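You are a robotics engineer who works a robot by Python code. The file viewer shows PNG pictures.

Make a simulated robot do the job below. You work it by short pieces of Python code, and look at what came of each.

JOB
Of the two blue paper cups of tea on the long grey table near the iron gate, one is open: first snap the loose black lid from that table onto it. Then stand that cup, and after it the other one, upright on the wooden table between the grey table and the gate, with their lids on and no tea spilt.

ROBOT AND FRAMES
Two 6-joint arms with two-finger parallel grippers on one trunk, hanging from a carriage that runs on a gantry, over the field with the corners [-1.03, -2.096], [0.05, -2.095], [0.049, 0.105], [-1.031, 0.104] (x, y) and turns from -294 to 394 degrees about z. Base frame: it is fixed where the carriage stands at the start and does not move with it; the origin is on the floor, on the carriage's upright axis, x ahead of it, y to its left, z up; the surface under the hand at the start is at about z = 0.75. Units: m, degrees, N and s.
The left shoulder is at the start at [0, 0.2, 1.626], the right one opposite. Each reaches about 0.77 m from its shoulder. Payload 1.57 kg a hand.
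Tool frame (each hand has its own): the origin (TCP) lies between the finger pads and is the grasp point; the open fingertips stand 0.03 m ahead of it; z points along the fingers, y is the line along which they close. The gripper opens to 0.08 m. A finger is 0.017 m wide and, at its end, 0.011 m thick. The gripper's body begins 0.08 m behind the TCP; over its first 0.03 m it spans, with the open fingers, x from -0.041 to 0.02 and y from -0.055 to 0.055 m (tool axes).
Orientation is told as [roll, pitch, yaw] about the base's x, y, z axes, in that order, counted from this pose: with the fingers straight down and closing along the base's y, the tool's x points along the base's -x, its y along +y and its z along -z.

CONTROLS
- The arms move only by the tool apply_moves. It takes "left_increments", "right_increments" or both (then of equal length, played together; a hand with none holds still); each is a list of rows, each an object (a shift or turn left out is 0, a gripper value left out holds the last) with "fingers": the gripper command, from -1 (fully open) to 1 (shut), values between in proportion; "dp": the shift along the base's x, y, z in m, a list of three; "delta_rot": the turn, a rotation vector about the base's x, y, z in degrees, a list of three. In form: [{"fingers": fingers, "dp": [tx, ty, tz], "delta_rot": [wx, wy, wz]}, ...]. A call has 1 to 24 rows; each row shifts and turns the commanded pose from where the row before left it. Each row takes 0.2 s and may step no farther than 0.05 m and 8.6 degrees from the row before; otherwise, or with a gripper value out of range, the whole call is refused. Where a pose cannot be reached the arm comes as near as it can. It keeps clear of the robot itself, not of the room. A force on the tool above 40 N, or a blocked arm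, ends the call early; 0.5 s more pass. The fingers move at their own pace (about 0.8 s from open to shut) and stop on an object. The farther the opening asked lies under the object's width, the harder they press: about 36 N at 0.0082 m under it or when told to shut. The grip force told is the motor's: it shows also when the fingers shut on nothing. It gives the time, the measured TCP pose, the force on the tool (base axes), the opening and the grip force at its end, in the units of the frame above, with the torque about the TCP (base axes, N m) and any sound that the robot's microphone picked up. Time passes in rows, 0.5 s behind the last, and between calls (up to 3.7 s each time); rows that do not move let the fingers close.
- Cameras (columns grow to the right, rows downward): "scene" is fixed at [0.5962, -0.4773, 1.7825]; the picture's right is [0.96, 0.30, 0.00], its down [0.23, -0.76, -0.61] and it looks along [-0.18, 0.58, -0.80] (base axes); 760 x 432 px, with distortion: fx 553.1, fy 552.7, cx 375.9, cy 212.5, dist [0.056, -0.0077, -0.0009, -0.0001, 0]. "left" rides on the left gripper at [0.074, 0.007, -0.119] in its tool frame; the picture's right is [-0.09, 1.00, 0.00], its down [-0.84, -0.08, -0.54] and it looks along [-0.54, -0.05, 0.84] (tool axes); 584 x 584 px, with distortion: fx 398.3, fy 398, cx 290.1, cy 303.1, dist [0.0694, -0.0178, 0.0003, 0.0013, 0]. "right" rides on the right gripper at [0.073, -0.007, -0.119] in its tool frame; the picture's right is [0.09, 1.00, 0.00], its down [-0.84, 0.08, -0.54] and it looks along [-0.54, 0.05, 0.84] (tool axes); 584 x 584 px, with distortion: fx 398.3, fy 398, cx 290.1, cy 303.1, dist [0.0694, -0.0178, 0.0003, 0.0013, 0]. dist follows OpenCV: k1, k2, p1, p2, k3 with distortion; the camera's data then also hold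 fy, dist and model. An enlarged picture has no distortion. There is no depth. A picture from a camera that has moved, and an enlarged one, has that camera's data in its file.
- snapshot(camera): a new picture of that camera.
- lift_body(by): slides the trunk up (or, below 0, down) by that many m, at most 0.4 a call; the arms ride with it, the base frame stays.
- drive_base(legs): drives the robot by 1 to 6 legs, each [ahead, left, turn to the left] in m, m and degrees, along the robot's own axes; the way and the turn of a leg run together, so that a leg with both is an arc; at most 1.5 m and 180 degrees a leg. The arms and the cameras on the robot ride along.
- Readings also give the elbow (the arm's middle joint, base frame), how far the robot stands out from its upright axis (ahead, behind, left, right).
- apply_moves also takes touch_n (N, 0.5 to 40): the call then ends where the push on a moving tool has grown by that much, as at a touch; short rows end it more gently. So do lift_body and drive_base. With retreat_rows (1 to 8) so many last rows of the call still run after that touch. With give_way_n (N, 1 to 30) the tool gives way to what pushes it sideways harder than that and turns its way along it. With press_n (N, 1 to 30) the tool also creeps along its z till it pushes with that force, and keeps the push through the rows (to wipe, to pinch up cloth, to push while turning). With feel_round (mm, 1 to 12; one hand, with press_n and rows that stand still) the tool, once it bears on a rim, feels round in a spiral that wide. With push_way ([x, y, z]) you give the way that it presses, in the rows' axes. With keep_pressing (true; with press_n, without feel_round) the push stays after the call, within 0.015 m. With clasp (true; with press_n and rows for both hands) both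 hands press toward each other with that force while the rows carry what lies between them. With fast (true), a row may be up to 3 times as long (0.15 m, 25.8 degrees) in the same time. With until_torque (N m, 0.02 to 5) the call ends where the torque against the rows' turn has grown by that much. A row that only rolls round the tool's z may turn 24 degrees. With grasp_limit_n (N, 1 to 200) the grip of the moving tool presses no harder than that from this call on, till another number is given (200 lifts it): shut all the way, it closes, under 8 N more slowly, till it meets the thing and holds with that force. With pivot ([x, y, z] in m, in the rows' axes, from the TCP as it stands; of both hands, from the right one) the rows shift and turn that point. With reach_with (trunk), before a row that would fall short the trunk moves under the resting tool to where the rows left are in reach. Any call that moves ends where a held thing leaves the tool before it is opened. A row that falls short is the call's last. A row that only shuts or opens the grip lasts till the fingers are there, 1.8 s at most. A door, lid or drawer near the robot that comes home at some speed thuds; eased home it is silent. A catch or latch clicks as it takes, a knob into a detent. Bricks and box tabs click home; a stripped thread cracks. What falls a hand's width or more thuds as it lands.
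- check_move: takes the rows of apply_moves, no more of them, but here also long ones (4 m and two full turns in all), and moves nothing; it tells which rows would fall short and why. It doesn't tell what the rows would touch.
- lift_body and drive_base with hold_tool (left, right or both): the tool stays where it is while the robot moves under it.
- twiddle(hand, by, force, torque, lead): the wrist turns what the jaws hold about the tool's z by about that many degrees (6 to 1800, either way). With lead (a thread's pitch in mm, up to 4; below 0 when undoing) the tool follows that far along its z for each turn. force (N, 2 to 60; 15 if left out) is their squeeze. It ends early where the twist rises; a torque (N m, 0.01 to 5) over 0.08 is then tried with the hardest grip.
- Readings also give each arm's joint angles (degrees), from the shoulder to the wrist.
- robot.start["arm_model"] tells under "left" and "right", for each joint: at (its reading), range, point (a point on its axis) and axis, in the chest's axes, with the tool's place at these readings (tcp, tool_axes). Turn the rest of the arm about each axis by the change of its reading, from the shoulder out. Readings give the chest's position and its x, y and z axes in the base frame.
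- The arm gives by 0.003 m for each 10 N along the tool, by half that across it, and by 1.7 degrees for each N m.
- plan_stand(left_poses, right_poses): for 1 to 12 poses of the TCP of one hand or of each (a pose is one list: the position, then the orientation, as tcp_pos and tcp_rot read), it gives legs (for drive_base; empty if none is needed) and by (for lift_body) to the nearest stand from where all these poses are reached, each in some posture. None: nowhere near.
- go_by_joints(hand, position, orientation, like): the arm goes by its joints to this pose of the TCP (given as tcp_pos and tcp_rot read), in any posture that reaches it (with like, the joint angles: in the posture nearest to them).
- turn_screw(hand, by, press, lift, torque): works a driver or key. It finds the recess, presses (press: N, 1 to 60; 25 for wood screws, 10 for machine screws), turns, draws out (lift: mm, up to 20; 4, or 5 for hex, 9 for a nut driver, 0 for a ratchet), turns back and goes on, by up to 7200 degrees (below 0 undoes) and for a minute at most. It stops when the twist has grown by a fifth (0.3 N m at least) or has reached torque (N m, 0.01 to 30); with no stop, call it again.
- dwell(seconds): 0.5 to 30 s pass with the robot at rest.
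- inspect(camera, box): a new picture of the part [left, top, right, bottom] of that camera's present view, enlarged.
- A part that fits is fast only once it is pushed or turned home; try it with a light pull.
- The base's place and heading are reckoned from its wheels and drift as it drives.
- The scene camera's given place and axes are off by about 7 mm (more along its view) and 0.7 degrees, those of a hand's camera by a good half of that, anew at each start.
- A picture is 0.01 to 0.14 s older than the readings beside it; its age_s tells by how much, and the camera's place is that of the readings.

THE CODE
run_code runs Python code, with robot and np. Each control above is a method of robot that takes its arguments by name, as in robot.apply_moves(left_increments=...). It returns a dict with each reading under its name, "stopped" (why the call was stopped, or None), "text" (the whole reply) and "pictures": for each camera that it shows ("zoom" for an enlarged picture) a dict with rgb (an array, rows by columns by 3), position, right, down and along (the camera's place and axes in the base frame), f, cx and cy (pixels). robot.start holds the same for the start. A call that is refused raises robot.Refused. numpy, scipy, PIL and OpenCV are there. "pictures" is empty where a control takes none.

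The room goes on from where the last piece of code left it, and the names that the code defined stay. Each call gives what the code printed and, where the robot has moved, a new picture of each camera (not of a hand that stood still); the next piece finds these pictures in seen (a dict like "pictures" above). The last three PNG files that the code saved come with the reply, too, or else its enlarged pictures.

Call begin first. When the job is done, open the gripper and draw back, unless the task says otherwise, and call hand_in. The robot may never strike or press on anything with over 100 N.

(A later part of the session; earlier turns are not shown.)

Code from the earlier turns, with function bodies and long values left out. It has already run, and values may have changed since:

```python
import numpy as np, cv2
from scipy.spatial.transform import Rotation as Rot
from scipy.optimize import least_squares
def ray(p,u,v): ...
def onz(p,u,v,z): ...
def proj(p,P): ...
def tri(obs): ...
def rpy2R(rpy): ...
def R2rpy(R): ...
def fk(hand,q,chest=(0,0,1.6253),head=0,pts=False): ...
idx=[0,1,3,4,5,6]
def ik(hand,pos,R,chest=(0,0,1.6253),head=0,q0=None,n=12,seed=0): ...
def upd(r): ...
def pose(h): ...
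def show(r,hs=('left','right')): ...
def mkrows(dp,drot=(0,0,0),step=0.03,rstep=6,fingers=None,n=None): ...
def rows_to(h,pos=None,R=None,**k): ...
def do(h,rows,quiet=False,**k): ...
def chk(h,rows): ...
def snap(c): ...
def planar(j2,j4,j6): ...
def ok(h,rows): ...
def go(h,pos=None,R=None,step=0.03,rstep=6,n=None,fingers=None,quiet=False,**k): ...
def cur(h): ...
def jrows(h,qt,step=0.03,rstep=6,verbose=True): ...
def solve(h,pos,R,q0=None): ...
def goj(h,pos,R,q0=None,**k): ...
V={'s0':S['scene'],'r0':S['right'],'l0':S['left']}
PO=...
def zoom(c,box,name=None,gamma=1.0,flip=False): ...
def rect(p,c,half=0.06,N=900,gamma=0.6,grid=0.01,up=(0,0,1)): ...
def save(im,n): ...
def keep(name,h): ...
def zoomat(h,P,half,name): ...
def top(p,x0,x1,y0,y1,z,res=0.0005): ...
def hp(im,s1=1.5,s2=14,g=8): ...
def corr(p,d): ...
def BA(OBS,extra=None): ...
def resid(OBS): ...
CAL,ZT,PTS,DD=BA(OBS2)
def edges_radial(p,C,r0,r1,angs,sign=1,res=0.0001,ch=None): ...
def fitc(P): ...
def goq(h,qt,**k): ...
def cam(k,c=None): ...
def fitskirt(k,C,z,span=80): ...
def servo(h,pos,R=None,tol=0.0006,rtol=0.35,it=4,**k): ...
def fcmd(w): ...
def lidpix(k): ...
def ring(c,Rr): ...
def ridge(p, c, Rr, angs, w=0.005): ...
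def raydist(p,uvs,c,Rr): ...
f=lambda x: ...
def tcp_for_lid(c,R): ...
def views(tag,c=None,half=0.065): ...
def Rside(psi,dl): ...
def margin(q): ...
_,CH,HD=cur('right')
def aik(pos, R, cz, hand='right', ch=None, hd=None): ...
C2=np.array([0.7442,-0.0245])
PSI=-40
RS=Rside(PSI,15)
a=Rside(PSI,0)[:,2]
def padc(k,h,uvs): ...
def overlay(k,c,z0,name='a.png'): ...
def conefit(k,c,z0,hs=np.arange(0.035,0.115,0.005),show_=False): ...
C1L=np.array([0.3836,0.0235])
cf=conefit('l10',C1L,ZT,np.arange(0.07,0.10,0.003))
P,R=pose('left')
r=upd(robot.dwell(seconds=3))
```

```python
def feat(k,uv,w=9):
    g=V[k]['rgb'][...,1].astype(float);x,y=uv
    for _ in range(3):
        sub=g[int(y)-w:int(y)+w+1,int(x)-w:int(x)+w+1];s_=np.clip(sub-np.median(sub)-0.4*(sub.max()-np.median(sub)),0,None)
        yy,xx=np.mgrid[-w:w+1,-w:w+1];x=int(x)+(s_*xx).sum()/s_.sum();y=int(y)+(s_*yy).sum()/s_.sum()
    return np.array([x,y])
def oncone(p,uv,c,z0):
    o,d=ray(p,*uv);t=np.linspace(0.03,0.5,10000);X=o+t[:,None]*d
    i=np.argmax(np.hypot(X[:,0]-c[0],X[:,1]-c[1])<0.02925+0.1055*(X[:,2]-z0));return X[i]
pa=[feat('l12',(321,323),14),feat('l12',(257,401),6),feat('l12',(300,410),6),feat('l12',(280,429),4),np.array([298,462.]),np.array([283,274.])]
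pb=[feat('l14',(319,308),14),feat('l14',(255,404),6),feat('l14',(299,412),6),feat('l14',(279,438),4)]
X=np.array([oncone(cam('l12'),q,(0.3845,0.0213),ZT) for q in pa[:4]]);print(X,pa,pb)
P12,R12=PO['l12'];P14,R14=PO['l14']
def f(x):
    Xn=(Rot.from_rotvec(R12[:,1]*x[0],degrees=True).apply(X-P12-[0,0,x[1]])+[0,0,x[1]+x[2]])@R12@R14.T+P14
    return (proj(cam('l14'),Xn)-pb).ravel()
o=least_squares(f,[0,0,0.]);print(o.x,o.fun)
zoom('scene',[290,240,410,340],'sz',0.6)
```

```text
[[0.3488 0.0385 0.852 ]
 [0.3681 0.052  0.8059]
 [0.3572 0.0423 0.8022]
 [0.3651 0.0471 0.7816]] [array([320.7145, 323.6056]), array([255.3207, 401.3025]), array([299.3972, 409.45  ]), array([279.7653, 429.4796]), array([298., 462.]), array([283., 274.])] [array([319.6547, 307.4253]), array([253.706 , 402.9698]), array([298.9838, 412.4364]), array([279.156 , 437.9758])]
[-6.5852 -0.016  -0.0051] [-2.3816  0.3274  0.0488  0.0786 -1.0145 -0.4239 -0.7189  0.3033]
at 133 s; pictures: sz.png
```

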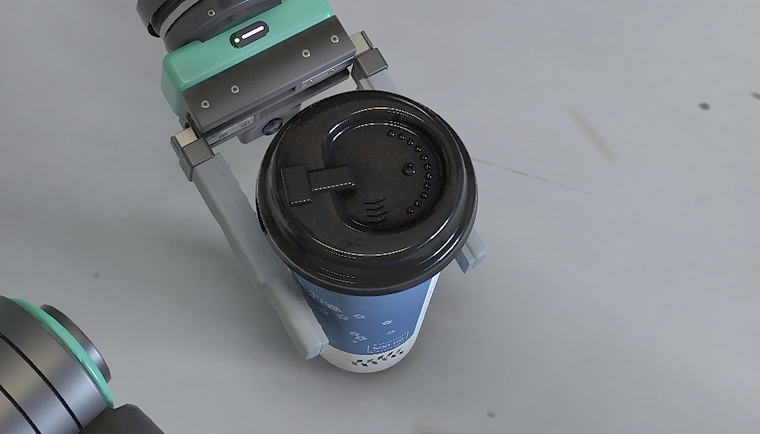

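```python
def lower_until(h,maxd,step=0.0015,target=-0.3):
    d=0
    while d<maxd:
        r=do(h,[{'dp':[0,0,-step]},{},{},{}],quiet=True);d+=step
        F=r.get(h+'_mean force',r[h+'_wrist_force']);ex=[l for l in r['text'].split('\n') if l.startswith('heard')]
        print(round(d,4),r[h+'_tcp_pos'],F,r[h+'_width'],r[h+'_grip_force'],r['stopped'] or '',ex or '')
        if F[2]>target or r['stopped']: break
    return r
r=do('left',mkrows((0,0,-0.005),step=0.0015)+[{}],touch_n=2)
r=lower_until('left',0.012)
keep('l15','left')
save(np.hstack([V[k]['rgb'] for k in('l12','l14','l15')]),'a.png')
```

```text
stopped: None t 134.7
  left [0.3808, 0.0212, 0.8291] [-0.2, 74.9, 139.9] F [0.3, 0.2, -4.4] T [0.01, 0.0, -0.01] w 0.0711 g 5.1 q [-47.1, 11.5, 0.0, 72.4, -106.7, 38.7, -80.6]
  chest [0.0329, 0.029, 1.2368] base [0.0321, 0.0278, 45.7]
  | left joints allow a turn about the tool's z of: [90.0, -250.0]
0.0015 [0.3829, 0.0217, 0.8276] [-0.38, -0.26, -4.39] 0.0711 5.1  
0.003 [0.3818, 0.0225, 0.8249] [0.04, 0.0, -4.54] 0.0711 5.0  
0.0045 [0.3819, 0.0223, 0.8248] [-0.99, 0.41, -0.8] 0.0712 5.1  
0.006 [0.3798, 0.0215, 0.8233] [-1.32, 1.46, 3.37] 0.0711 4.6
at 138 s; pictures: scene, left, a.png
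```

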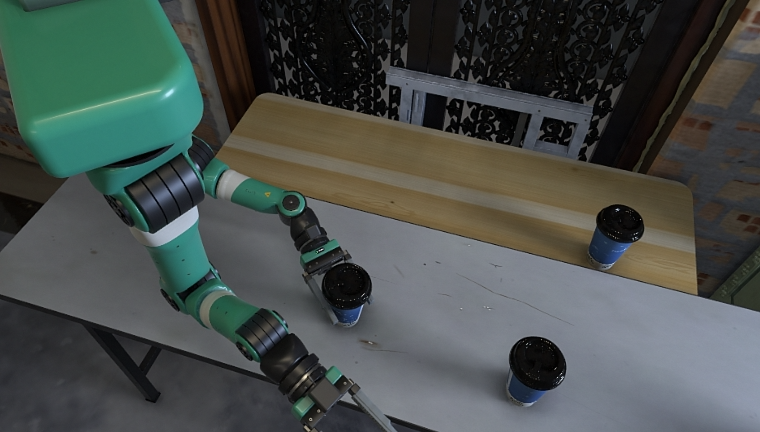

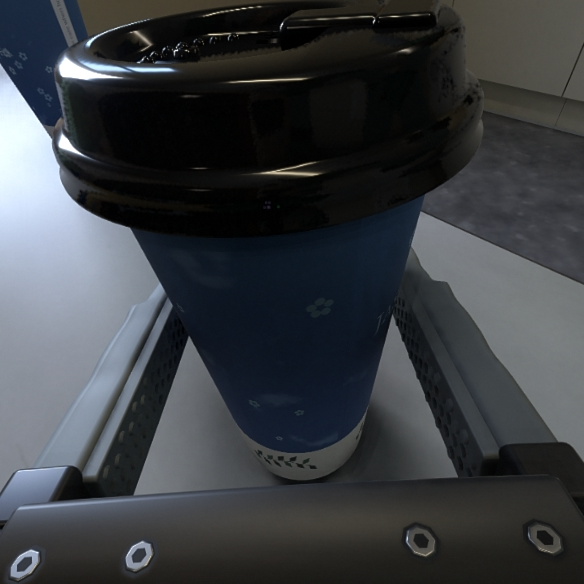

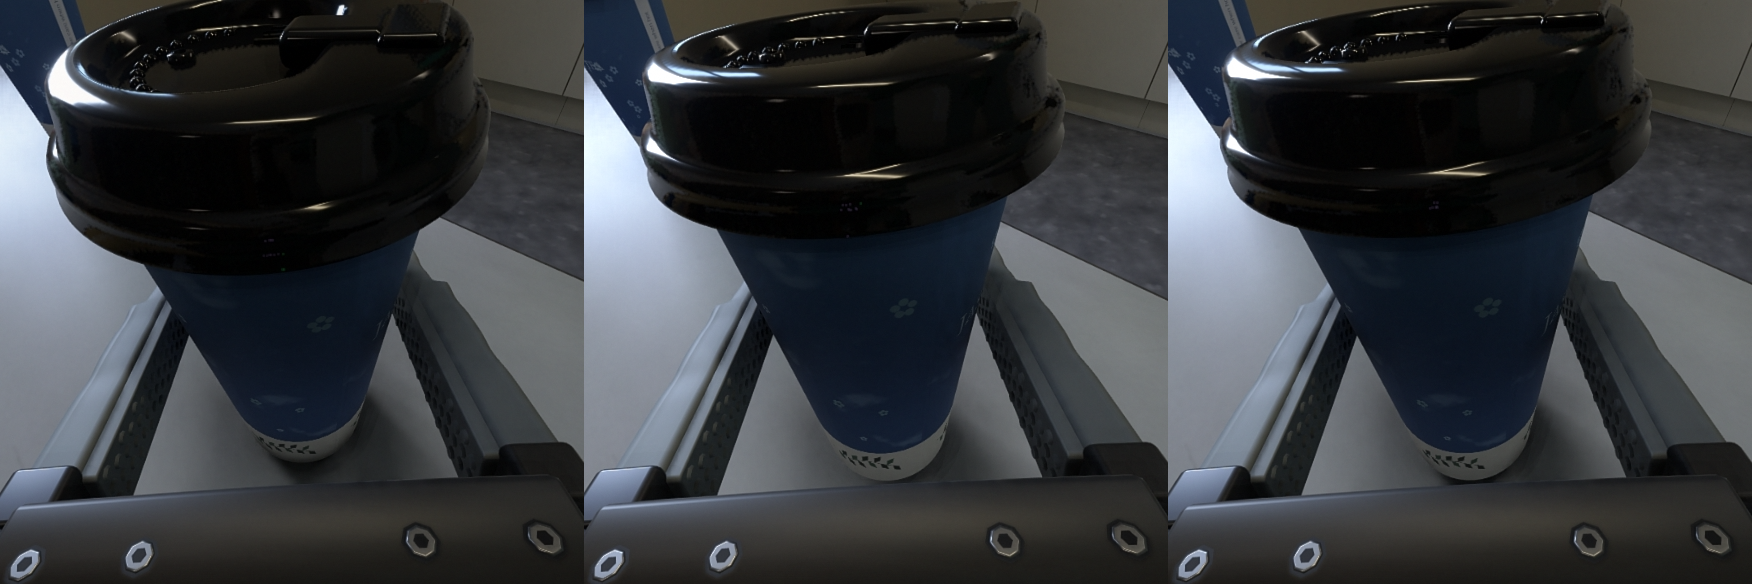

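```python
r=do('left',mkrows(-0.007*a+[0,0,-0.0005],n=7)+[{},{}])
keep('l16','left')
r=do('left',[{'fingers':-1},{},{},{}])
keep('l17','left');cf=conefit('l17',C1L-0.007*a[:2],ZT,np.arange(0.07,0.10,0.003));print(cf)
save(np.hstack([V[k]['rgb'] for k in('l12','l16','l17')]),'a.png')
```

```text
stopped: None t 140.3
  left [0.3775, 0.0253, 0.8223] [-0.5, 74.9, 139.6] F [-0.6, -0.3, -1.5] T [-0.02, 0.01, 0.03] w 0.0707 g 6.2 q [-46.3, 10.8, 0.0, 71.6, -104.6, 38.9, -83.5]
  chest [0.0329, 0.0291, 1.2368] base [0.0321, 0.0278, 45.7]
  | left joints allow a turn about the tool's z of: [90.0, -250.0]
stopped: None t 141.4
  left [0.3761, 0.0259, 0.8207] [-0.5, 74.9, 139.6] F [1.0, -0.8, -0.1] T [0.0, 0.04, -0.02] w 0.0801 g 0.0 q [-46.3, 10.9, 0.0, 71.4, -104.5, 39.0, -83.7]
  chest [0.0331, 0.029, 1.2368] base [0.0321, 0.0278, 45.7]
  | left joints allow a turn about the tool's z of: [90.0, -250.0]
(array([0.3828, 0.026 ]), np.float64(3.0113590200142735), 20, 'ahead 0.0051 side(y) -0.0044')
at 141 s; pictures: scene, left, a.png
```

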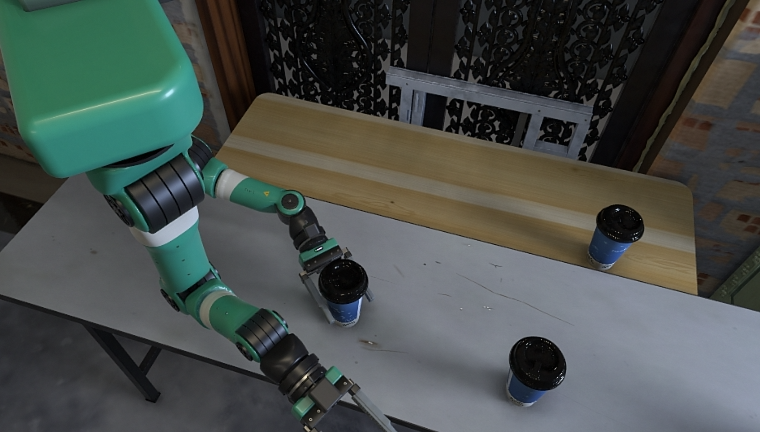

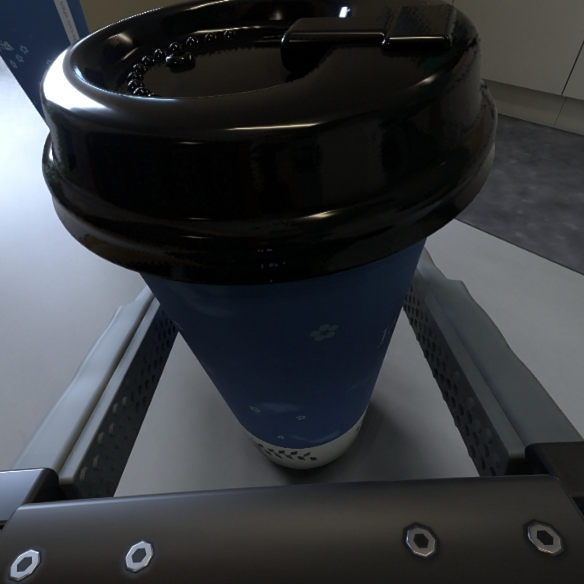

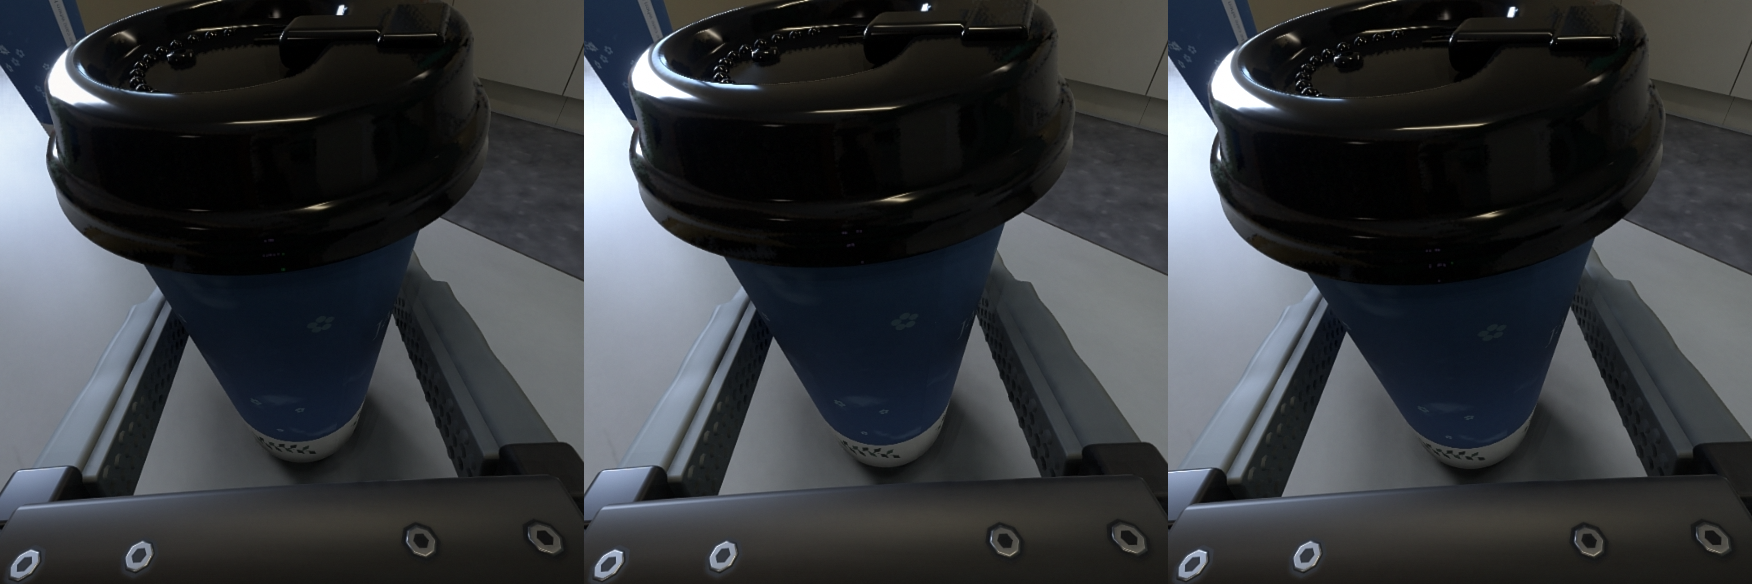

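```python
HS=np.arange(0.04,0.075,0.003)
cf=conefit('l17',(0.375,0.028),ZT,HS);print(cf, conefit('l11',C1L,ZT,HS))
C1L=cf[0];RS=Rside(PSI,6)
print(solve('left',np.r_[C1L,0.829],RS))
r=go('left',np.r_[C1L,0.821],RS,n=8,touch_n=2.5)
keep('l18','left');cf=conefit('l18',C1L,ZT,HS);print(cf)
```

```text
(array([0.3741, 0.0271]), np.float64(0.07941885475527127), 24, 'ahead -0.0023 side(y) 0.0004') (array([0.3832, 0.023 ]), np.float64(0.06681900314419592), 24, 'ahead -0.0004 side(y) -0.0017')
(array([ -45.1538,   11.6704,    0.    ,   63.0321,  -81.2491,   40.6637, -106.5475]), np.float64(1.0094656747494947e-11))
stopped: None t 143.4
  left [0.3743, 0.0269, 0.8208] [1.5, 83.9, 141.6] F [-0.4, 0.0, 0.4] T [-0.03, -0.02, 0.02] w 0.0801 g 0.0 q [-45.4, 12.3, 0.0, 60.7, -79.3, 40.6, -108.9]
  chest [0.0332, 0.029, 1.2368] base [0.0321, 0.0278, 45.7]
  | left joints allow a turn about the tool's z of: [60.0, -280.0]
(array([0.3763, 0.0268]), np.float64(0.08521390731845366), 24, 'ahead 0.0016 side(y) -0.0012')
at 143 s; pictures: scene, left
```

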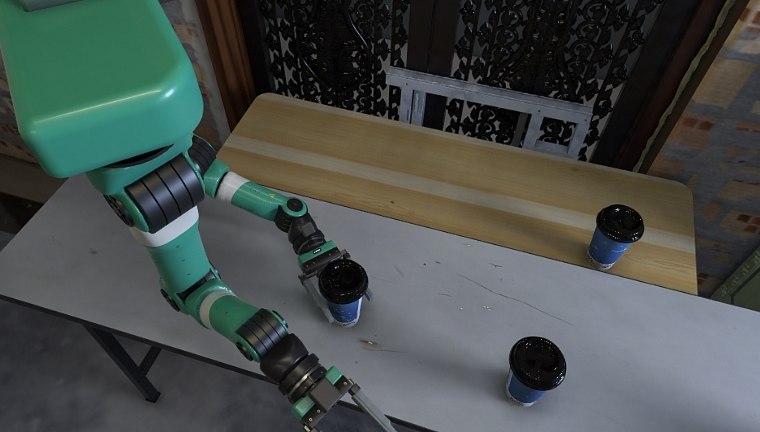

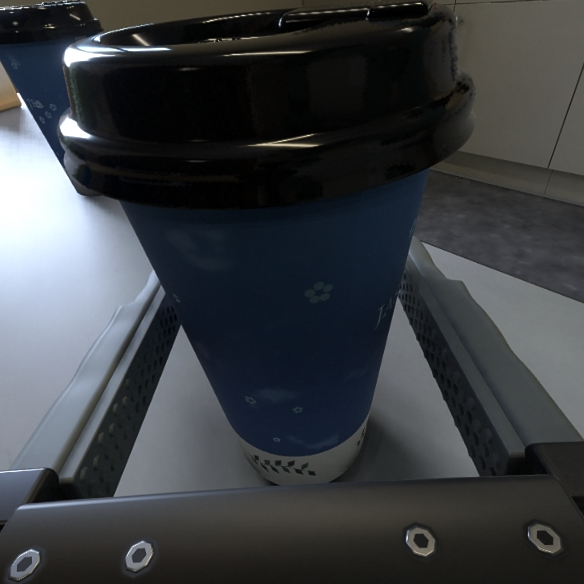

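```python
P,R=pose('left')
r=do('left',mkrows(np.array([0,0,0.010])-0.0008*R[:,1]+0.001*a,n=6)+[{}],touch_n=2.5)
keep('l19','left');print(conefit('l19',C1L,ZT,HS))
r=do('left',[{'fingers':fcmd(0.066)},{},{},{},{},{}],grasp_limit_n=11)
keep('l20','left');cf=conefit('l20',C1L,ZT,HS);print(cf)
ZG=pose('left')[0][2]
r=do('left',mkrows((0,0,0.012),step=0.002)+[{},{},{}])
r=upd(robot.dwell(seconds=2));show(r,('left',));print(r.get('left_mean force'))
keep('l21','left')
save(np.hstack([V[k]['rgb'] for k in('l19','l20','l21')]),'a.png')
```

```text
stopped: None t 145.2
  left [0.3743, 0.0258, 0.8339] [2.0, 83.8, 142.1] F [0.3, 0.6, 0.4] T [0.03, 0.04, 0.03] w 0.0801 g 0.1 q [-45.5, 11.2, 0.0, 65.2, -83.3, 40.0, -103.7]
  chest [0.0331, 0.029, 1.2368] base [0.0321, 0.0278, 45.7]
  | left joints allow a turn about the tool's z of: [60.0, -270.0]
(array([0.3752, 0.0265]), np.float64(0.06251017060253036), 24, 'ahead 0.0002 side(y) -0.0011')
stopped: None t 147.2
  left [0.3741, 0.0261, 0.834] [0.8, 83.9, 140.9] F [-1.1, 1.6, 1.0] T [0.01, 0.01, 0.0] w 0.0711 g 9.0 q [-45.6, 11.2, 0.0, 65.0, -82.8, 40.0, -104.3]
  chest [0.033, 0.0294, 1.2368] base [0.0321, 0.0279, 45.7]
  | left joints allow a turn about the tool's z of: [60.0, -270.0]
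(array([0.3778, 0.0248]), np.float64(0.11541213826830876), 24, 'ahead 0.0036 side(y) -0.0014')
stopped: None t 149.0
  left [0.3752, 0.026, 0.8447] [0.8, 83.8, 140.9] F [0.8, 0.2, -4.3] T [-0.01, -0.01, 0.01] w 0.0706 g 9.7 q [-45.7, 10.3, 0.0, 69.1, -86.8, 39.6, -99.1]
  chest [0.0329, 0.029, 1.2368] base [0.0321, 0.0278, 45.7]
  | left joints allow a turn about the tool's z of: [70.0, -270.0]
stopped: None t 151.0
  left [0.3752, 0.026, 0.8447] [0.8, 83.8, 140.9] F [0.1, -0.7, -3.9] T [0.03, -0.01, 0.01] w 0.0706 g 9.0 q [-45.7, 10.3, 0.0, 69.1, -86.8, 39.6, -99.2]
  chest [0.0329, 0.029, 1.2368] base [0.0321, 0.0278, 45.7]
[-0.13, -0.08, -3.83]
at 151 s; pictures: scene, left, a.png
```

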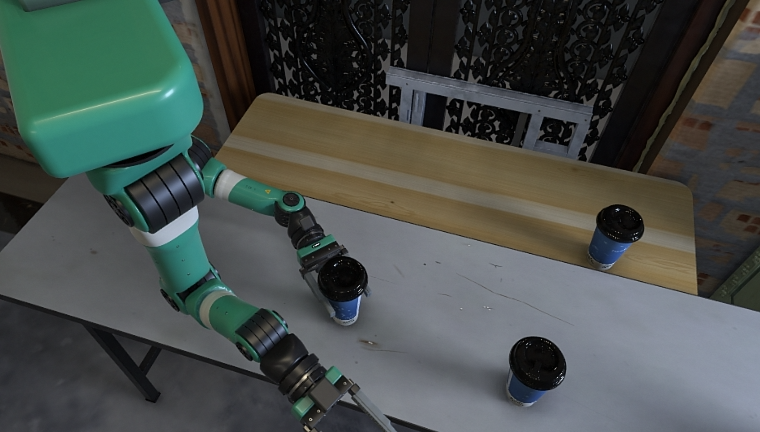

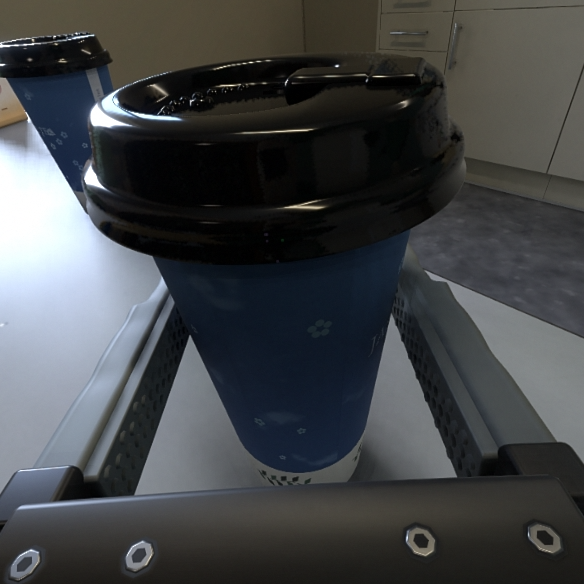

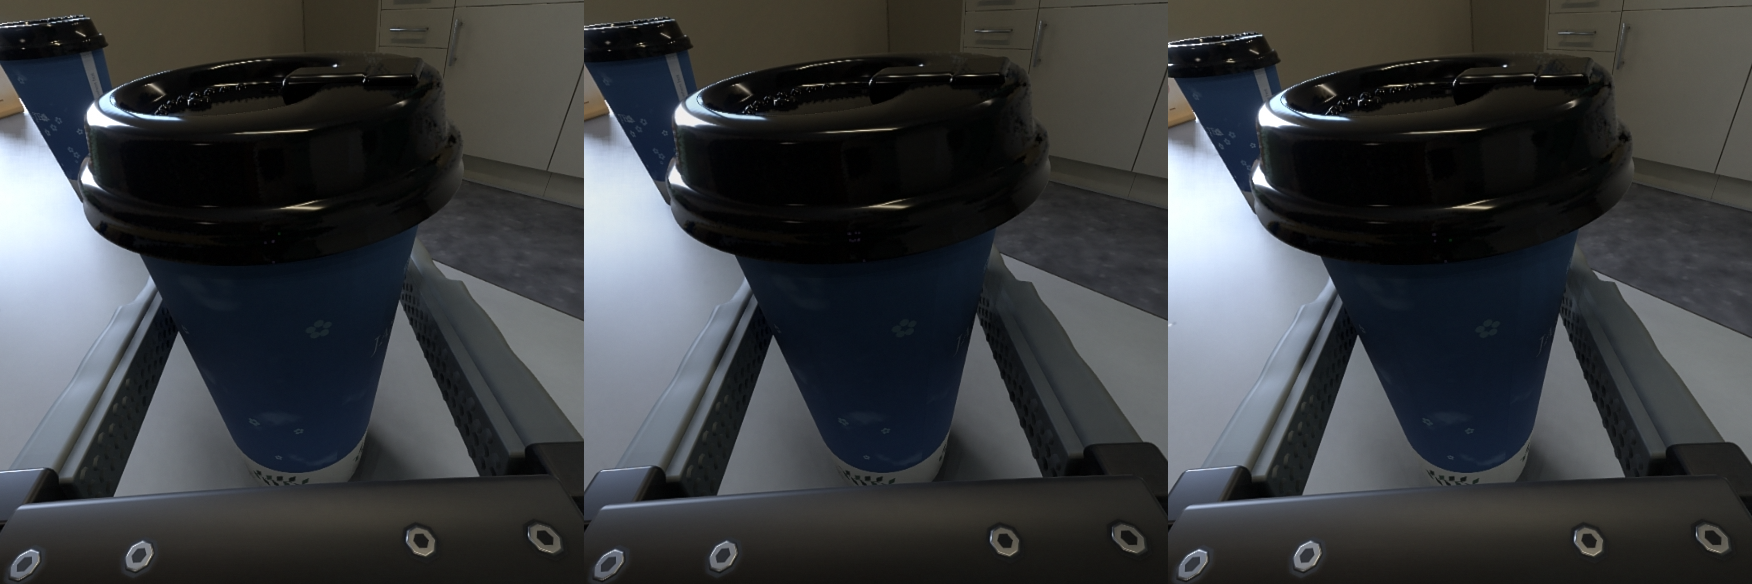

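```python
def smooth(dp,drot=(0,0,0),n=24):
    t=np.linspace(0,1,n+1);w=np.diff(0.5-0.5*np.cos(np.pi*t))
    return [{'dp':(np.array(dp)*x).tolist(),'delta_rot':(np.array(drot,float)*x).tolist()} for x in w]
r=do('left',smooth((0,0,0.03),n=8))
P,R=pose('left')
D1=np.array([0.24,0.45])
rows=smooth(np.r_[D1-P[:2],0],(0,0,55),24)
assert ok('left',rows)
r=do('left',rows)
keep('l22','left')
```

```text
stopped: None t 153.1
  left [0.3742, 0.0247, 0.8743] [0.7, 83.9, 140.7] F [-0.4, 0.2, -4.0] T [0.03, 0.04, 0.0] w 0.0706 g 9.3 q [-45.6, 8.6, 0.0, 78.9, -96.5, 39.9, -86.5]
  chest [0.0329, 0.029, 1.2368] base [0.0321, 0.0278, 45.7]
  | left joints allow a turn about the tool's z of: [80.0, -260.0]
stopped: None t 158.2
  left [0.2407, 0.4506, 0.875] [0.4, 84.1, -164.2] F [-0.3, 0.3, -4.4] T [0.01, -0.01, 0.01] w 0.0706 g 8.8 q [13.6, -1.8, 0.0, 91.6, -98.1, 44.2, -84.3]
  chest [0.033, 0.0288, 1.2368] base [0.0321, 0.0278, 45.7]
  | left joints allow a turn about the tool's z of: [90.0, -250.0]
at 158 s; pictures: scene, left
```

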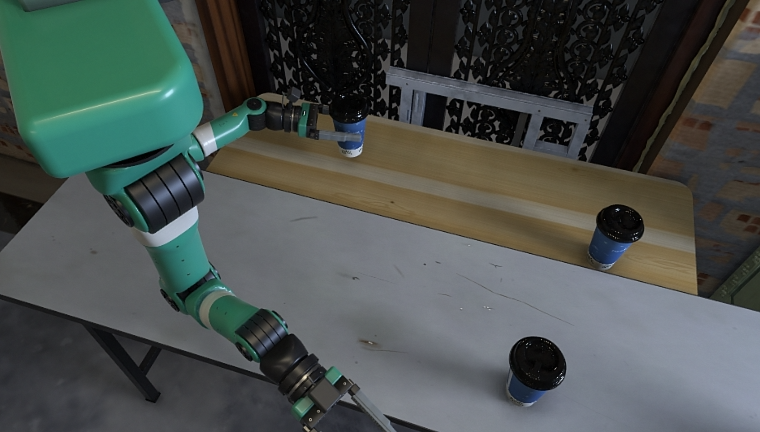

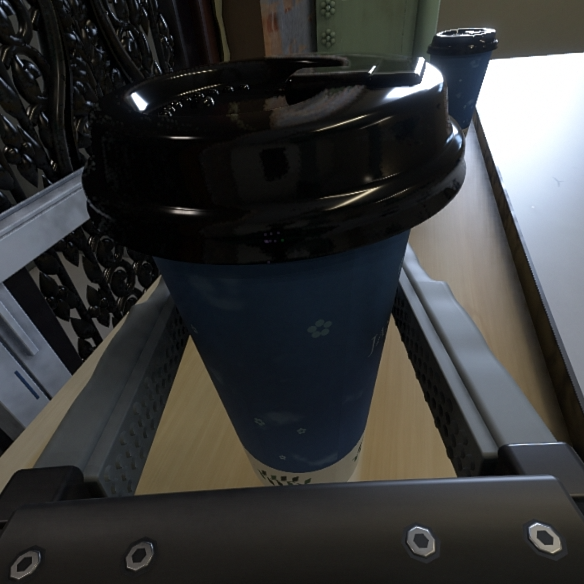

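```python
rows=smooth((0,0,-0.053),n=14);assert ok('left',rows+mkrows((0,0,-0.025)))
r=do('left',rows,touch_n=2.5)
if not r['stopped']: r=lower_until('left',0.024,step=0.0012,target=-1.2)
keep('l23','left')
zoom('scene',[290,95,410,185],'sz',0.6)
```

```text
stopped: None t 161.5
  left [0.2412, 0.4511, 0.8209] [0.4, 84.1, -164.3] F [-0.4, 0.0, -3.9] T [-0.02, -0.01, -0.01] w 0.0706 g 9.5 q [13.5, 1.2, 0.0, 74.5, -83.5, 43.9, -104.5]
  chest [0.033, 0.0288, 1.2368] base [0.0321, 0.0278, 45.7]
  | left joints allow a turn about the tool's z of: [70.0, -270.0]
0.0012 [0.2407, 0.4505, 0.8197] [-0.12, 0.18, -4.04] 0.0706 8.9  
0.0024 [0.2407, 0.4512, 0.8176] [-0.27, 0.21, -4.4] 0.0706 8.2  
0.0036 [0.2416, 0.4512, 0.8169] [0.33, -0.02, -4.49] 0.0706 9.1  
0.0048 [0.2409, 0.4519, 0.8157] [-0.5, -0.78, -3.86] 0.0706 9.3  
0.006 [0.2418, 0.4505, 0.8148] [0.01, 0.22, -4.16] 0.0706 9.3  
0.0072 [0.2412, 0.4514, 0.8141] [0.04, 0.0, -4.13] 0.0706 9.1  
0.0084 [0.241, 0.4505, 0.8124] [-0.28, -0.15, -4.22] 0.0706 9.2  
0.0096 [0.2389, 0.4498, 0.8107] [0.19, -0.33, -4.12] 0.0706 9.2  
0.0108 [0.2407, 0.45, 0.8101] [-0.11, -0.24, -3.92] 0.0706 8.7  
0.012 [0.2407, 0.4503, 0.8093] [-0.05, -0.04, -3.76] 0.0706 9.1  
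0.0132 [0.2415, 0.4518, 0.8086] [0.33, 0.16, -4.16] 0.0706 9.1  
0.0144 [0.2408, 0.4507, 0.8074] [0.03, 0.15, -2.64] 0.0706 8.6  
0.0156 [0.2409, 0.4508, 0.8074] [-0.35, -0.9, 2.74] 0.0708 9.4
at 173 s; pictures: scene, left, sz.png
```

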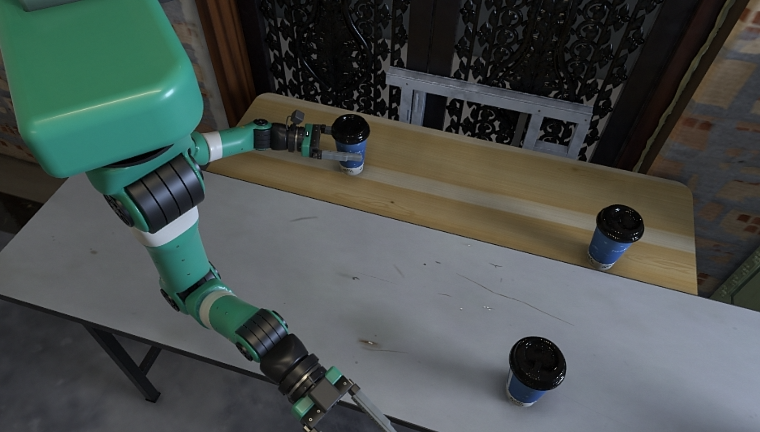

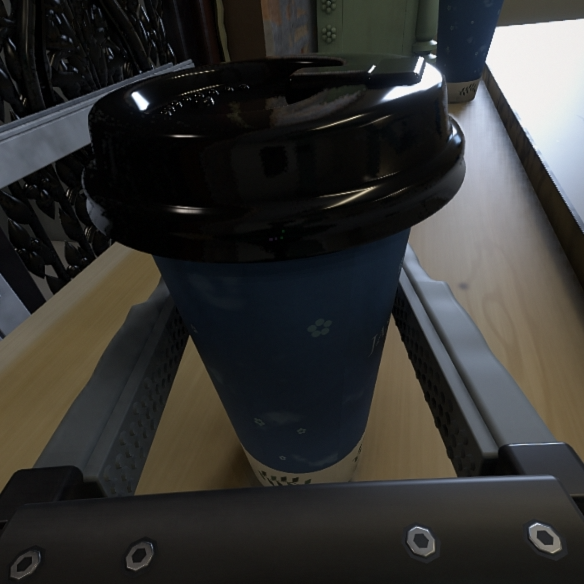

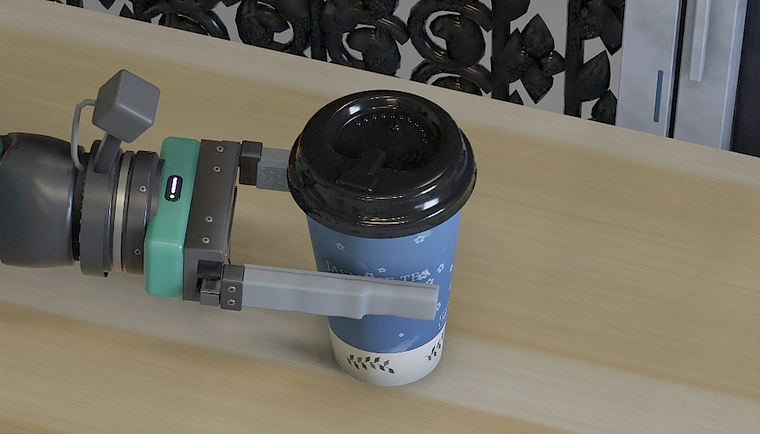

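```python
ZW=ZT-0.0266
r=do('left',[{'fingers':-1},{},{},{}])
keep('l24','left');print(conefit('l24',D1,ZW,HS))
P,R=pose('left');b=R[:,2].copy();b[2]=0;b/=np.linalg.norm(b)
rows=mkrows((0,0,-0.008),n=3)+mkrows(-0.04*b,step=0.005)+mkrows(-0.07*b+[0,0,0.01],step=0.01)
assert ok('left',rows)
r=do('left',rows,touch_n=2.5)
keep('l25','left');print(conefit('l25',D1,ZW))
```

```text
stopped: None t 174.8
  left [0.2406, 0.4503, 0.8073] [0.7, 84.0, -164.2] F [-0.9, 0.0, -0.2] T [-0.01, 0.0, 0.03] w 0.0795 g 0.0 q [13.5, 2.4, 0.0, 69.6, -79.7, 44.4, -109.8]
  chest [0.0331, 0.029, 1.2368] base [0.0321, 0.0278, 45.7]
  | left joints allow a turn about the tool's z of: [60.0, -280.0]
(array([0.2431, 0.4518]), np.float64(0.06814131913053523), 24, 'ahead 0.0028 side(y) -0.0008')
stopped: None t 180.3
  left [0.134, 0.421, 0.8069] [0.5, 84.2, -164.3] F [-0.5, 0.1, 0.4] T [-0.02, -0.02, -0.01] w 0.0795 g 0.0 q [36.7, -9.9, 0.0, 82.5, -88.8, 66.3, -106.5]
  chest [0.033, 0.029, 1.2368] base [0.0321, 0.0278, 45.7]
  | left joints allow a turn about the tool's z of: [60.0, -270.0]
(array([0.2489, 0.4526]), np.float64(0.09484322797893505), 32, 'ahead 0.1191 side(y) -0.0003')
at 180 s; pictures: scene, left
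```

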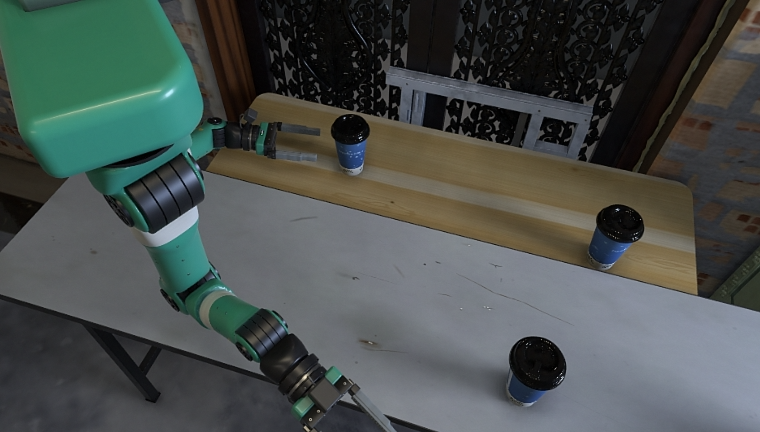

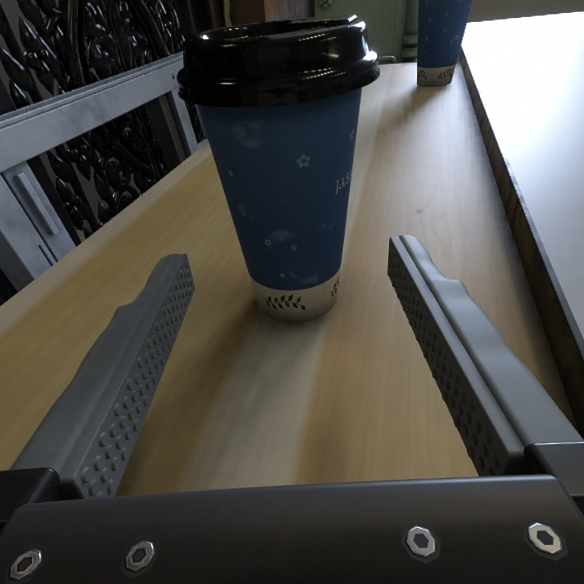

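```python
r=go('left',pose('left')[0]+[-0.02,-0.02,0.16],None,step=0.02)
print(r['left_elbow'])
for cz in(1.16,1.2):
  for psi in(20,27):
    a_=Rside(psi,0)[:,2];D2=np.array([0.47,0.44])
    for nm,P,ps in(('pre',np.r_[C2,0.82]-0.12*a_,psi),('grasp',np.r_[C2,0.82],psi),('lift',np.r_[C2,0.875],psi),('mid',(0.607,0.21,0.875),psi+30),('d2',np.r_[D2,0.80],psi+60),('ret',np.r_[D2,0.80]-0.11*Rside(psi+60,0)[:,2],psi+60)):
        Q=[q for q in aik(P,Rside(ps,7),cz,'right',ch=(0.046,0.099)) if margin(q)>0]
        print(cz,psi,nm,[(np.round(q[idx]).astype(int).tolist(),int(margin(q))) for q in Q], np.round(fk('right',Q[0],(0.046,0.099,cz),HD,True)[2][3],3) if Q else '')
```

```text
stopped: None t 182.5
  left [0.1134, 0.4018, 0.9683] [0.8, 84.0, -163.9] F [-0.3, -0.3, -0.2] T [-0.01, -0.01, 0.03] w 0.0795 g 0.1 q [42.3, -17.2, 0.0, 128.6, -102.3, 76.2, -66.1]
  chest [0.0331, 0.029, 1.2368] base [0.0321, 0.0278, 45.7]
  | left joints allow a turn about the tool's z of: [100.0, -230.0]
[-0.111, 0.111, 0.9348]
1.16 20 pre [([69, -3, 99, 74, -45, 106], 9), ([69, -3, 99, -106, 45, -74], 38)] [ 0.204 -0.048  0.856]
1.16 20 grasp [([55, 16, 75, 75, -31, 103], 24), ([55, 16, 75, -105, 31, -77], 51)] [ 0.302 -0.061  0.878]
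1.16 20 lift [([55, 16, 88, 56, -36, 125], 18), ([55, 16, 88, -124, 36, -55], 40)] [ 0.302 -0.061  0.878]
1.16 20 mid [([29, 4, 105, 56, -42, 128], 13), ([29, 4, 105, -124, 42, -52], 39)] [ 0.239 -0.026  0.86 ]
1.16 20 d2 [([-2, 18, 67, 85, -33, 91], 22), ([-2, 18, 67, -95, 33, -89], 64)] [0.274 0.051 0.882]
1.16 20 ret [([11, 0, 91, 79, -46, 98], 8), ([11, 0, 91, -101, 46, -82], 56)] [ 0.218 -0.021  0.857]
1.16 27 pre [([75, 3, 92, -102, 57, -79], 32)] [ 0.231 -0.065  0.859]
1.16 27 grasp [([59, 19, 69, 81, -41, 96], 14), ([59, 19, 69, -99, 41, -84], 48)] [ 0.317 -0.072  0.886]
1.16 27 lift [([59, 19, 83, 66, -45, 116], 10), ([59, 19, 83, -114, 45, -64], 48)] [ 0.315 -0.071  0.884]
1.16 27 mid [([33, 7, 101, 65, -51, 120], 4), ([33, 7, 101, -115, 51, -60], 46)] [ 0.256 -0.026  0.863]
1.16 27 d2 [([2, 22, 60, 88, -43, 86], 12), ([2, 22, 60, -92, 43, -94], 58)] [0.293 0.059 0.892]
1.16 27 ret [([16, 7, 83, -98, 58, -86], 57)] [ 0.248 -0.008  0.863]
1.2 20 pre [([69, -2, 88, 84, -43, 92], 11), ([69, -2, 88, -96, 43, -88], 38)] [ 0.208 -0.05   0.896]
1.2 20 grasp [([55, 18, 62, 94, -30, 81], 25), ([55, 18, 62, -86, 30, -99], 51)] [ 0.312 -0.062  0.922]
1.2 20 lift [([55, 16, 79, 69, -32, 110], 23), ([55, 16, 79, -111, 32, -70], 51)] [ 0.301 -0.06   0.917]
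1.2 20 mid [([29, 3, 96, 66, -37, 115], 17), ([29, 3, 96, -114, 37, -65], 49)] [ 0.235 -0.027  0.899]
1.2 20 d2 [([-2, 22, 51, 104, -34, 68], 21), ([-2, 22, 51, -76, 34, -112], 48)] [0.286 0.064 0.931]
1.2 20 ret [([11, 2, 79, 89, -45, 84], 9), ([11, 2, 79, -91, 45, -96], 68)] [ 0.225 -0.016  0.898]
1.2 27 pre [([75, 4, 81, -95, 56, -91], 32)] [ 0.236 -0.068  0.9  ]
1.2 27 grasp [([59, 22, 55, 94, -40, 78], 14), ([59, 22, 55, -86, 40, -102], 48)] [ 0.329 -0.074  0.932]
1.2 27 lift [([59, 19, 74, 76, -41, 102], 13), ([59, 19, 74, -104, 41, -78], 48)] [ 0.315 -0.071  0.925]
1.2 27 mid [([33, 6, 92, 73, -47, 108], 7), ([33, 6, 92, -107, 47, -72], 55)] [ 0.253 -0.027  0.903]
1.2 27 d2 [([2, 27, 41, 103, -44, 66], 10), ([2, 27, 41, -77, 44, -114], 39)] [0.309 0.075 0.945]
1.2 27 ret [([16, 9, 70, -91, 57, -99], 57)] [ 0.257 -0.002  0.906]
at 183 s; pictures: scene, left
```

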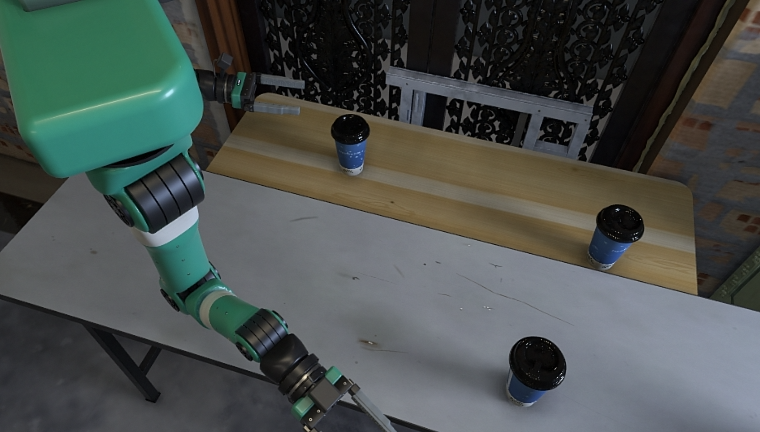

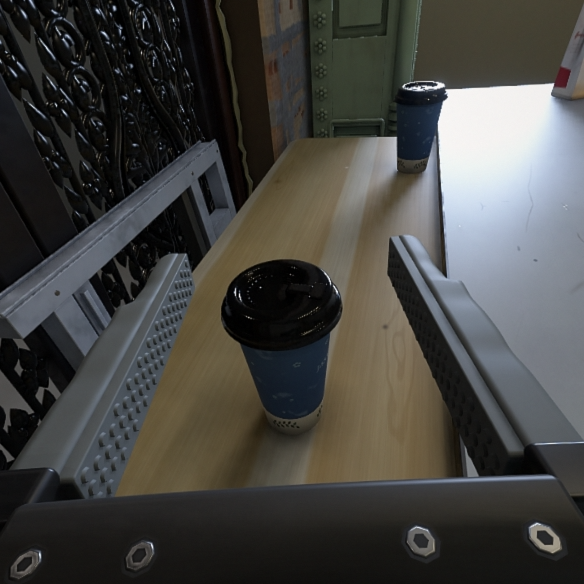

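```python
r=upd(robot.lift_body(by=0.33));show(r)
r=upd(robot.drive_base(legs=[[0.058,0.040,0]]));show(r)
r=do('right',[{'fingers':-1}],quiet=True)
q,c,hd=cur('right');PSI=23;RS=Rside(PSI,6);a=Rside(PSI,0)[:,2]
Pt=np.r_[C2,0.82+(c[2]-1.20)]-0.125*a
qt,e=ik('right',Pt,RS,c,hd,q0=[72,0,0,85,-96,49,-89]);print(qt,e)
for t in np.linspace(0,1,6):print(fk('right',q+(qt-q)*t,c,hd)[0])
r=upd(robot.go_by_joints(hand='right',position=Pt.tolist(),orientation=R2rpy(RS).tolist(),like=qt.tolist()));show(r)
keep('r30','right')
```

```text
stopped: None t 187.1
  left [0.1136, 0.4026, 1.2972] [0.5, 84.1, -164.2] F [-0.5, 0.3, 0.9] T [0.0, -0.03, -0.02] w 0.0795 g 0.2 q [42.3, -17.1, 0.0, 128.9, -102.2, 76.3, -65.8]
  right [0.5278, -0.2704, 1.3062] [0.6, -75.2, -24.9] F [-0.1, 0.2, -0.5] T [-0.02, 0.01, 0.01] w 0.0622 g 0.1 q [70.7, -14.9, 0.0, 138.3, 1.2, -48.2, -0.9]
  chest [0.0339, 0.0295, 1.5642] base [0.0321, 0.0278, 45.7]
stopped: None t 188.4
  left [0.1244, 0.4704, 1.2972] [0.6, 84.0, -164.1] F [-0.5, 0.1, 0.6] T [0.01, 0.01, 0.01] w 0.0795 g 0.1 q [42.3, -17.1, 0.0, 128.9, -102.2, 76.3, -65.7]
  right [0.5386, -0.2037, 1.3068] [0.6, -75.3, -24.9] F [0.5, -1.0, -0.2] T [-0.01, -0.03, 0.01] w 0.0622 g 0.0 q [70.7, -14.9, 0.0, 138.4, 1.2, -48.3, -0.8]
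  chest [0.0449, 0.0983, 1.5636] base [0.0467, 0.1004, 45.6]
[ 72.4822  -0.0473   0.      85.1204 -93.6903  49.7169 -91.3888] 2.3257689843732515e-11
[ 0.5386 -0.202   1.3068]
[ 0.5511 -0.251   1.326 ]
[ 0.5737 -0.2519  1.3426]
[ 0.6081 -0.2103  1.3314]
[ 0.6357 -0.1435  1.2763]
[ 0.6291 -0.0733  1.1836]
stopped: None t 191.9
  left [0.1245, 0.4709, 1.2974] [0.5, 84.0, -164.3] F [-0.4, 0.5, 0.3] T [0.02, -0.01, -0.01] w 0.0795 g 0.1 q [42.3, -17.0, 0.0, 129.0, -102.2, 76.3, -65.7]
  right [0.6291, -0.0729, 1.1848] [2.1, 84.0, -155.0] F [0.2, 0.2, 1.0] T [0.02, 0.02, 0.01] w 0.08 g 0.1 q [72.3, -0.2, 0.0, 85.5, -93.9, 49.5, -91.3]
  chest [0.0449, 0.0988, 1.5636] base [0.0467, 0.1008, 45.6]
at 192 s; pictures: scene, right, left
```

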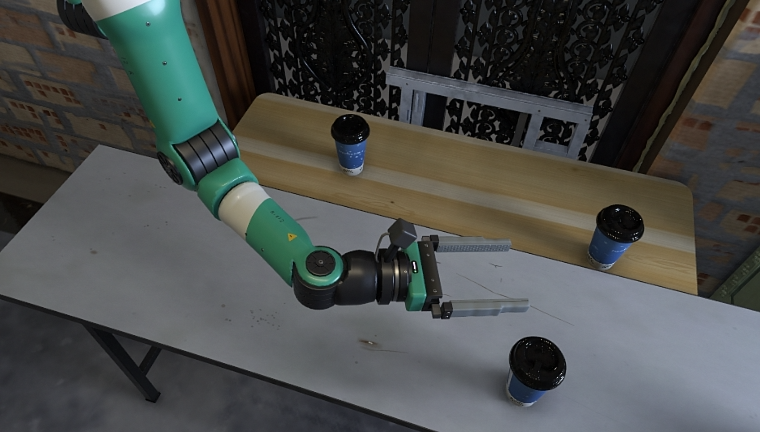

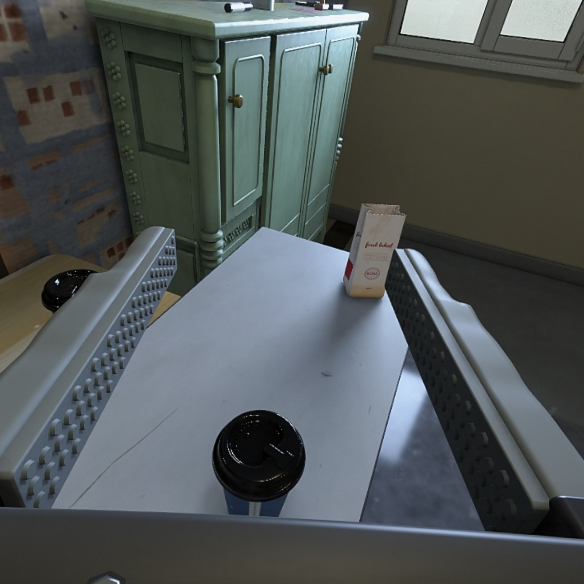

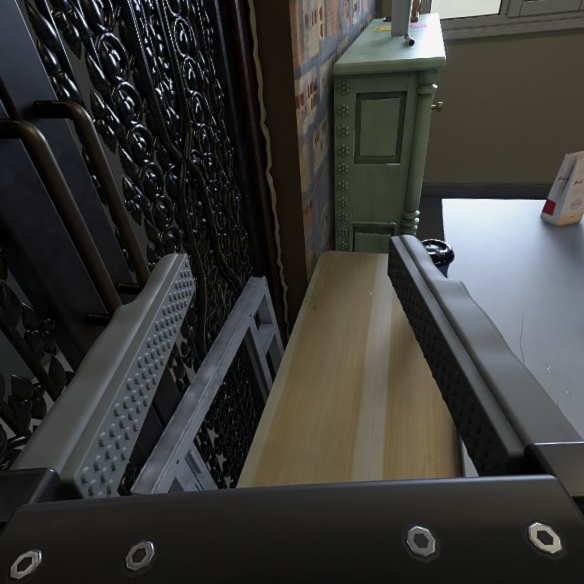

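```python
r=upd(robot.lift_body(by=-0.29));show(r)
keep('r31','right');print(conefit('r31',C2,ZT,np.arange(0.035,0.09,0.005)))
r=upd(robot.lift_body(by=-0.073,touch_n=4));show(r)
keep('r32','right');cf=conefit('r32',C2,ZT,np.arange(0.035,0.10,0.005));print(cf)
overlay('r32',cf[0],ZT)
```

```text
stopped: None t 196.0
  left [0.1255, 0.4698, 1.0076] [0.6, 84.1, -164.2] F [-0.3, 0.2, -0.4] T [-0.01, 0.01, -0.03] w 0.0795 g 0.0 q [42.3, -17.2, 0.0, 128.5, -102.1, 76.2, -66.2]
  right [0.629, -0.0731, 0.8946] [0.9, 84.0, -156.2] F [0.2, 0.4, -0.6] T [0.01, -0.01, 0.0] w 0.08 g 0.1 q [72.2, -0.1, 0.0, 84.9, -93.4, 49.4, -91.9]
  chest [0.045, 0.0991, 1.2758] base [0.0467, 0.1008, 45.6]
(array([ 0.7471, -0.0222]), np.float64(0.07707417130471683), 22, 'ahead 0.1286 side(y) -0.0009')
stopped: None t 201.3
  left [0.1249, 0.4695, 0.9348] [0.3, 84.0, -164.6] F [0.9, 0.1, 0.2] T [0.0, 0.01, 0.03] w 0.0795 g 0.1 q [42.3, -17.1, 0.0, 129.1, -102.3, 76.3, -65.6]
  right [0.6293, -0.0731, 0.8208] [0.8, 84.0, -156.2] F [-0.3, 0.2, 0.3] T [0.02, -0.02, -0.02] w 0.08 g 0.1 q [72.3, -0.2, 0.0, 85.4, -93.9, 49.5, -91.1]
  chest [0.0455, 0.0981, 1.1998] base [0.0467, 0.1008, 45.6]
(array([ 0.7491, -0.0218]), np.float64(0.07686446376418271), 26, 'ahead 0.1303 side(y) -0.0004')
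at 201 s; pictures: scene, right, left, a.png
```

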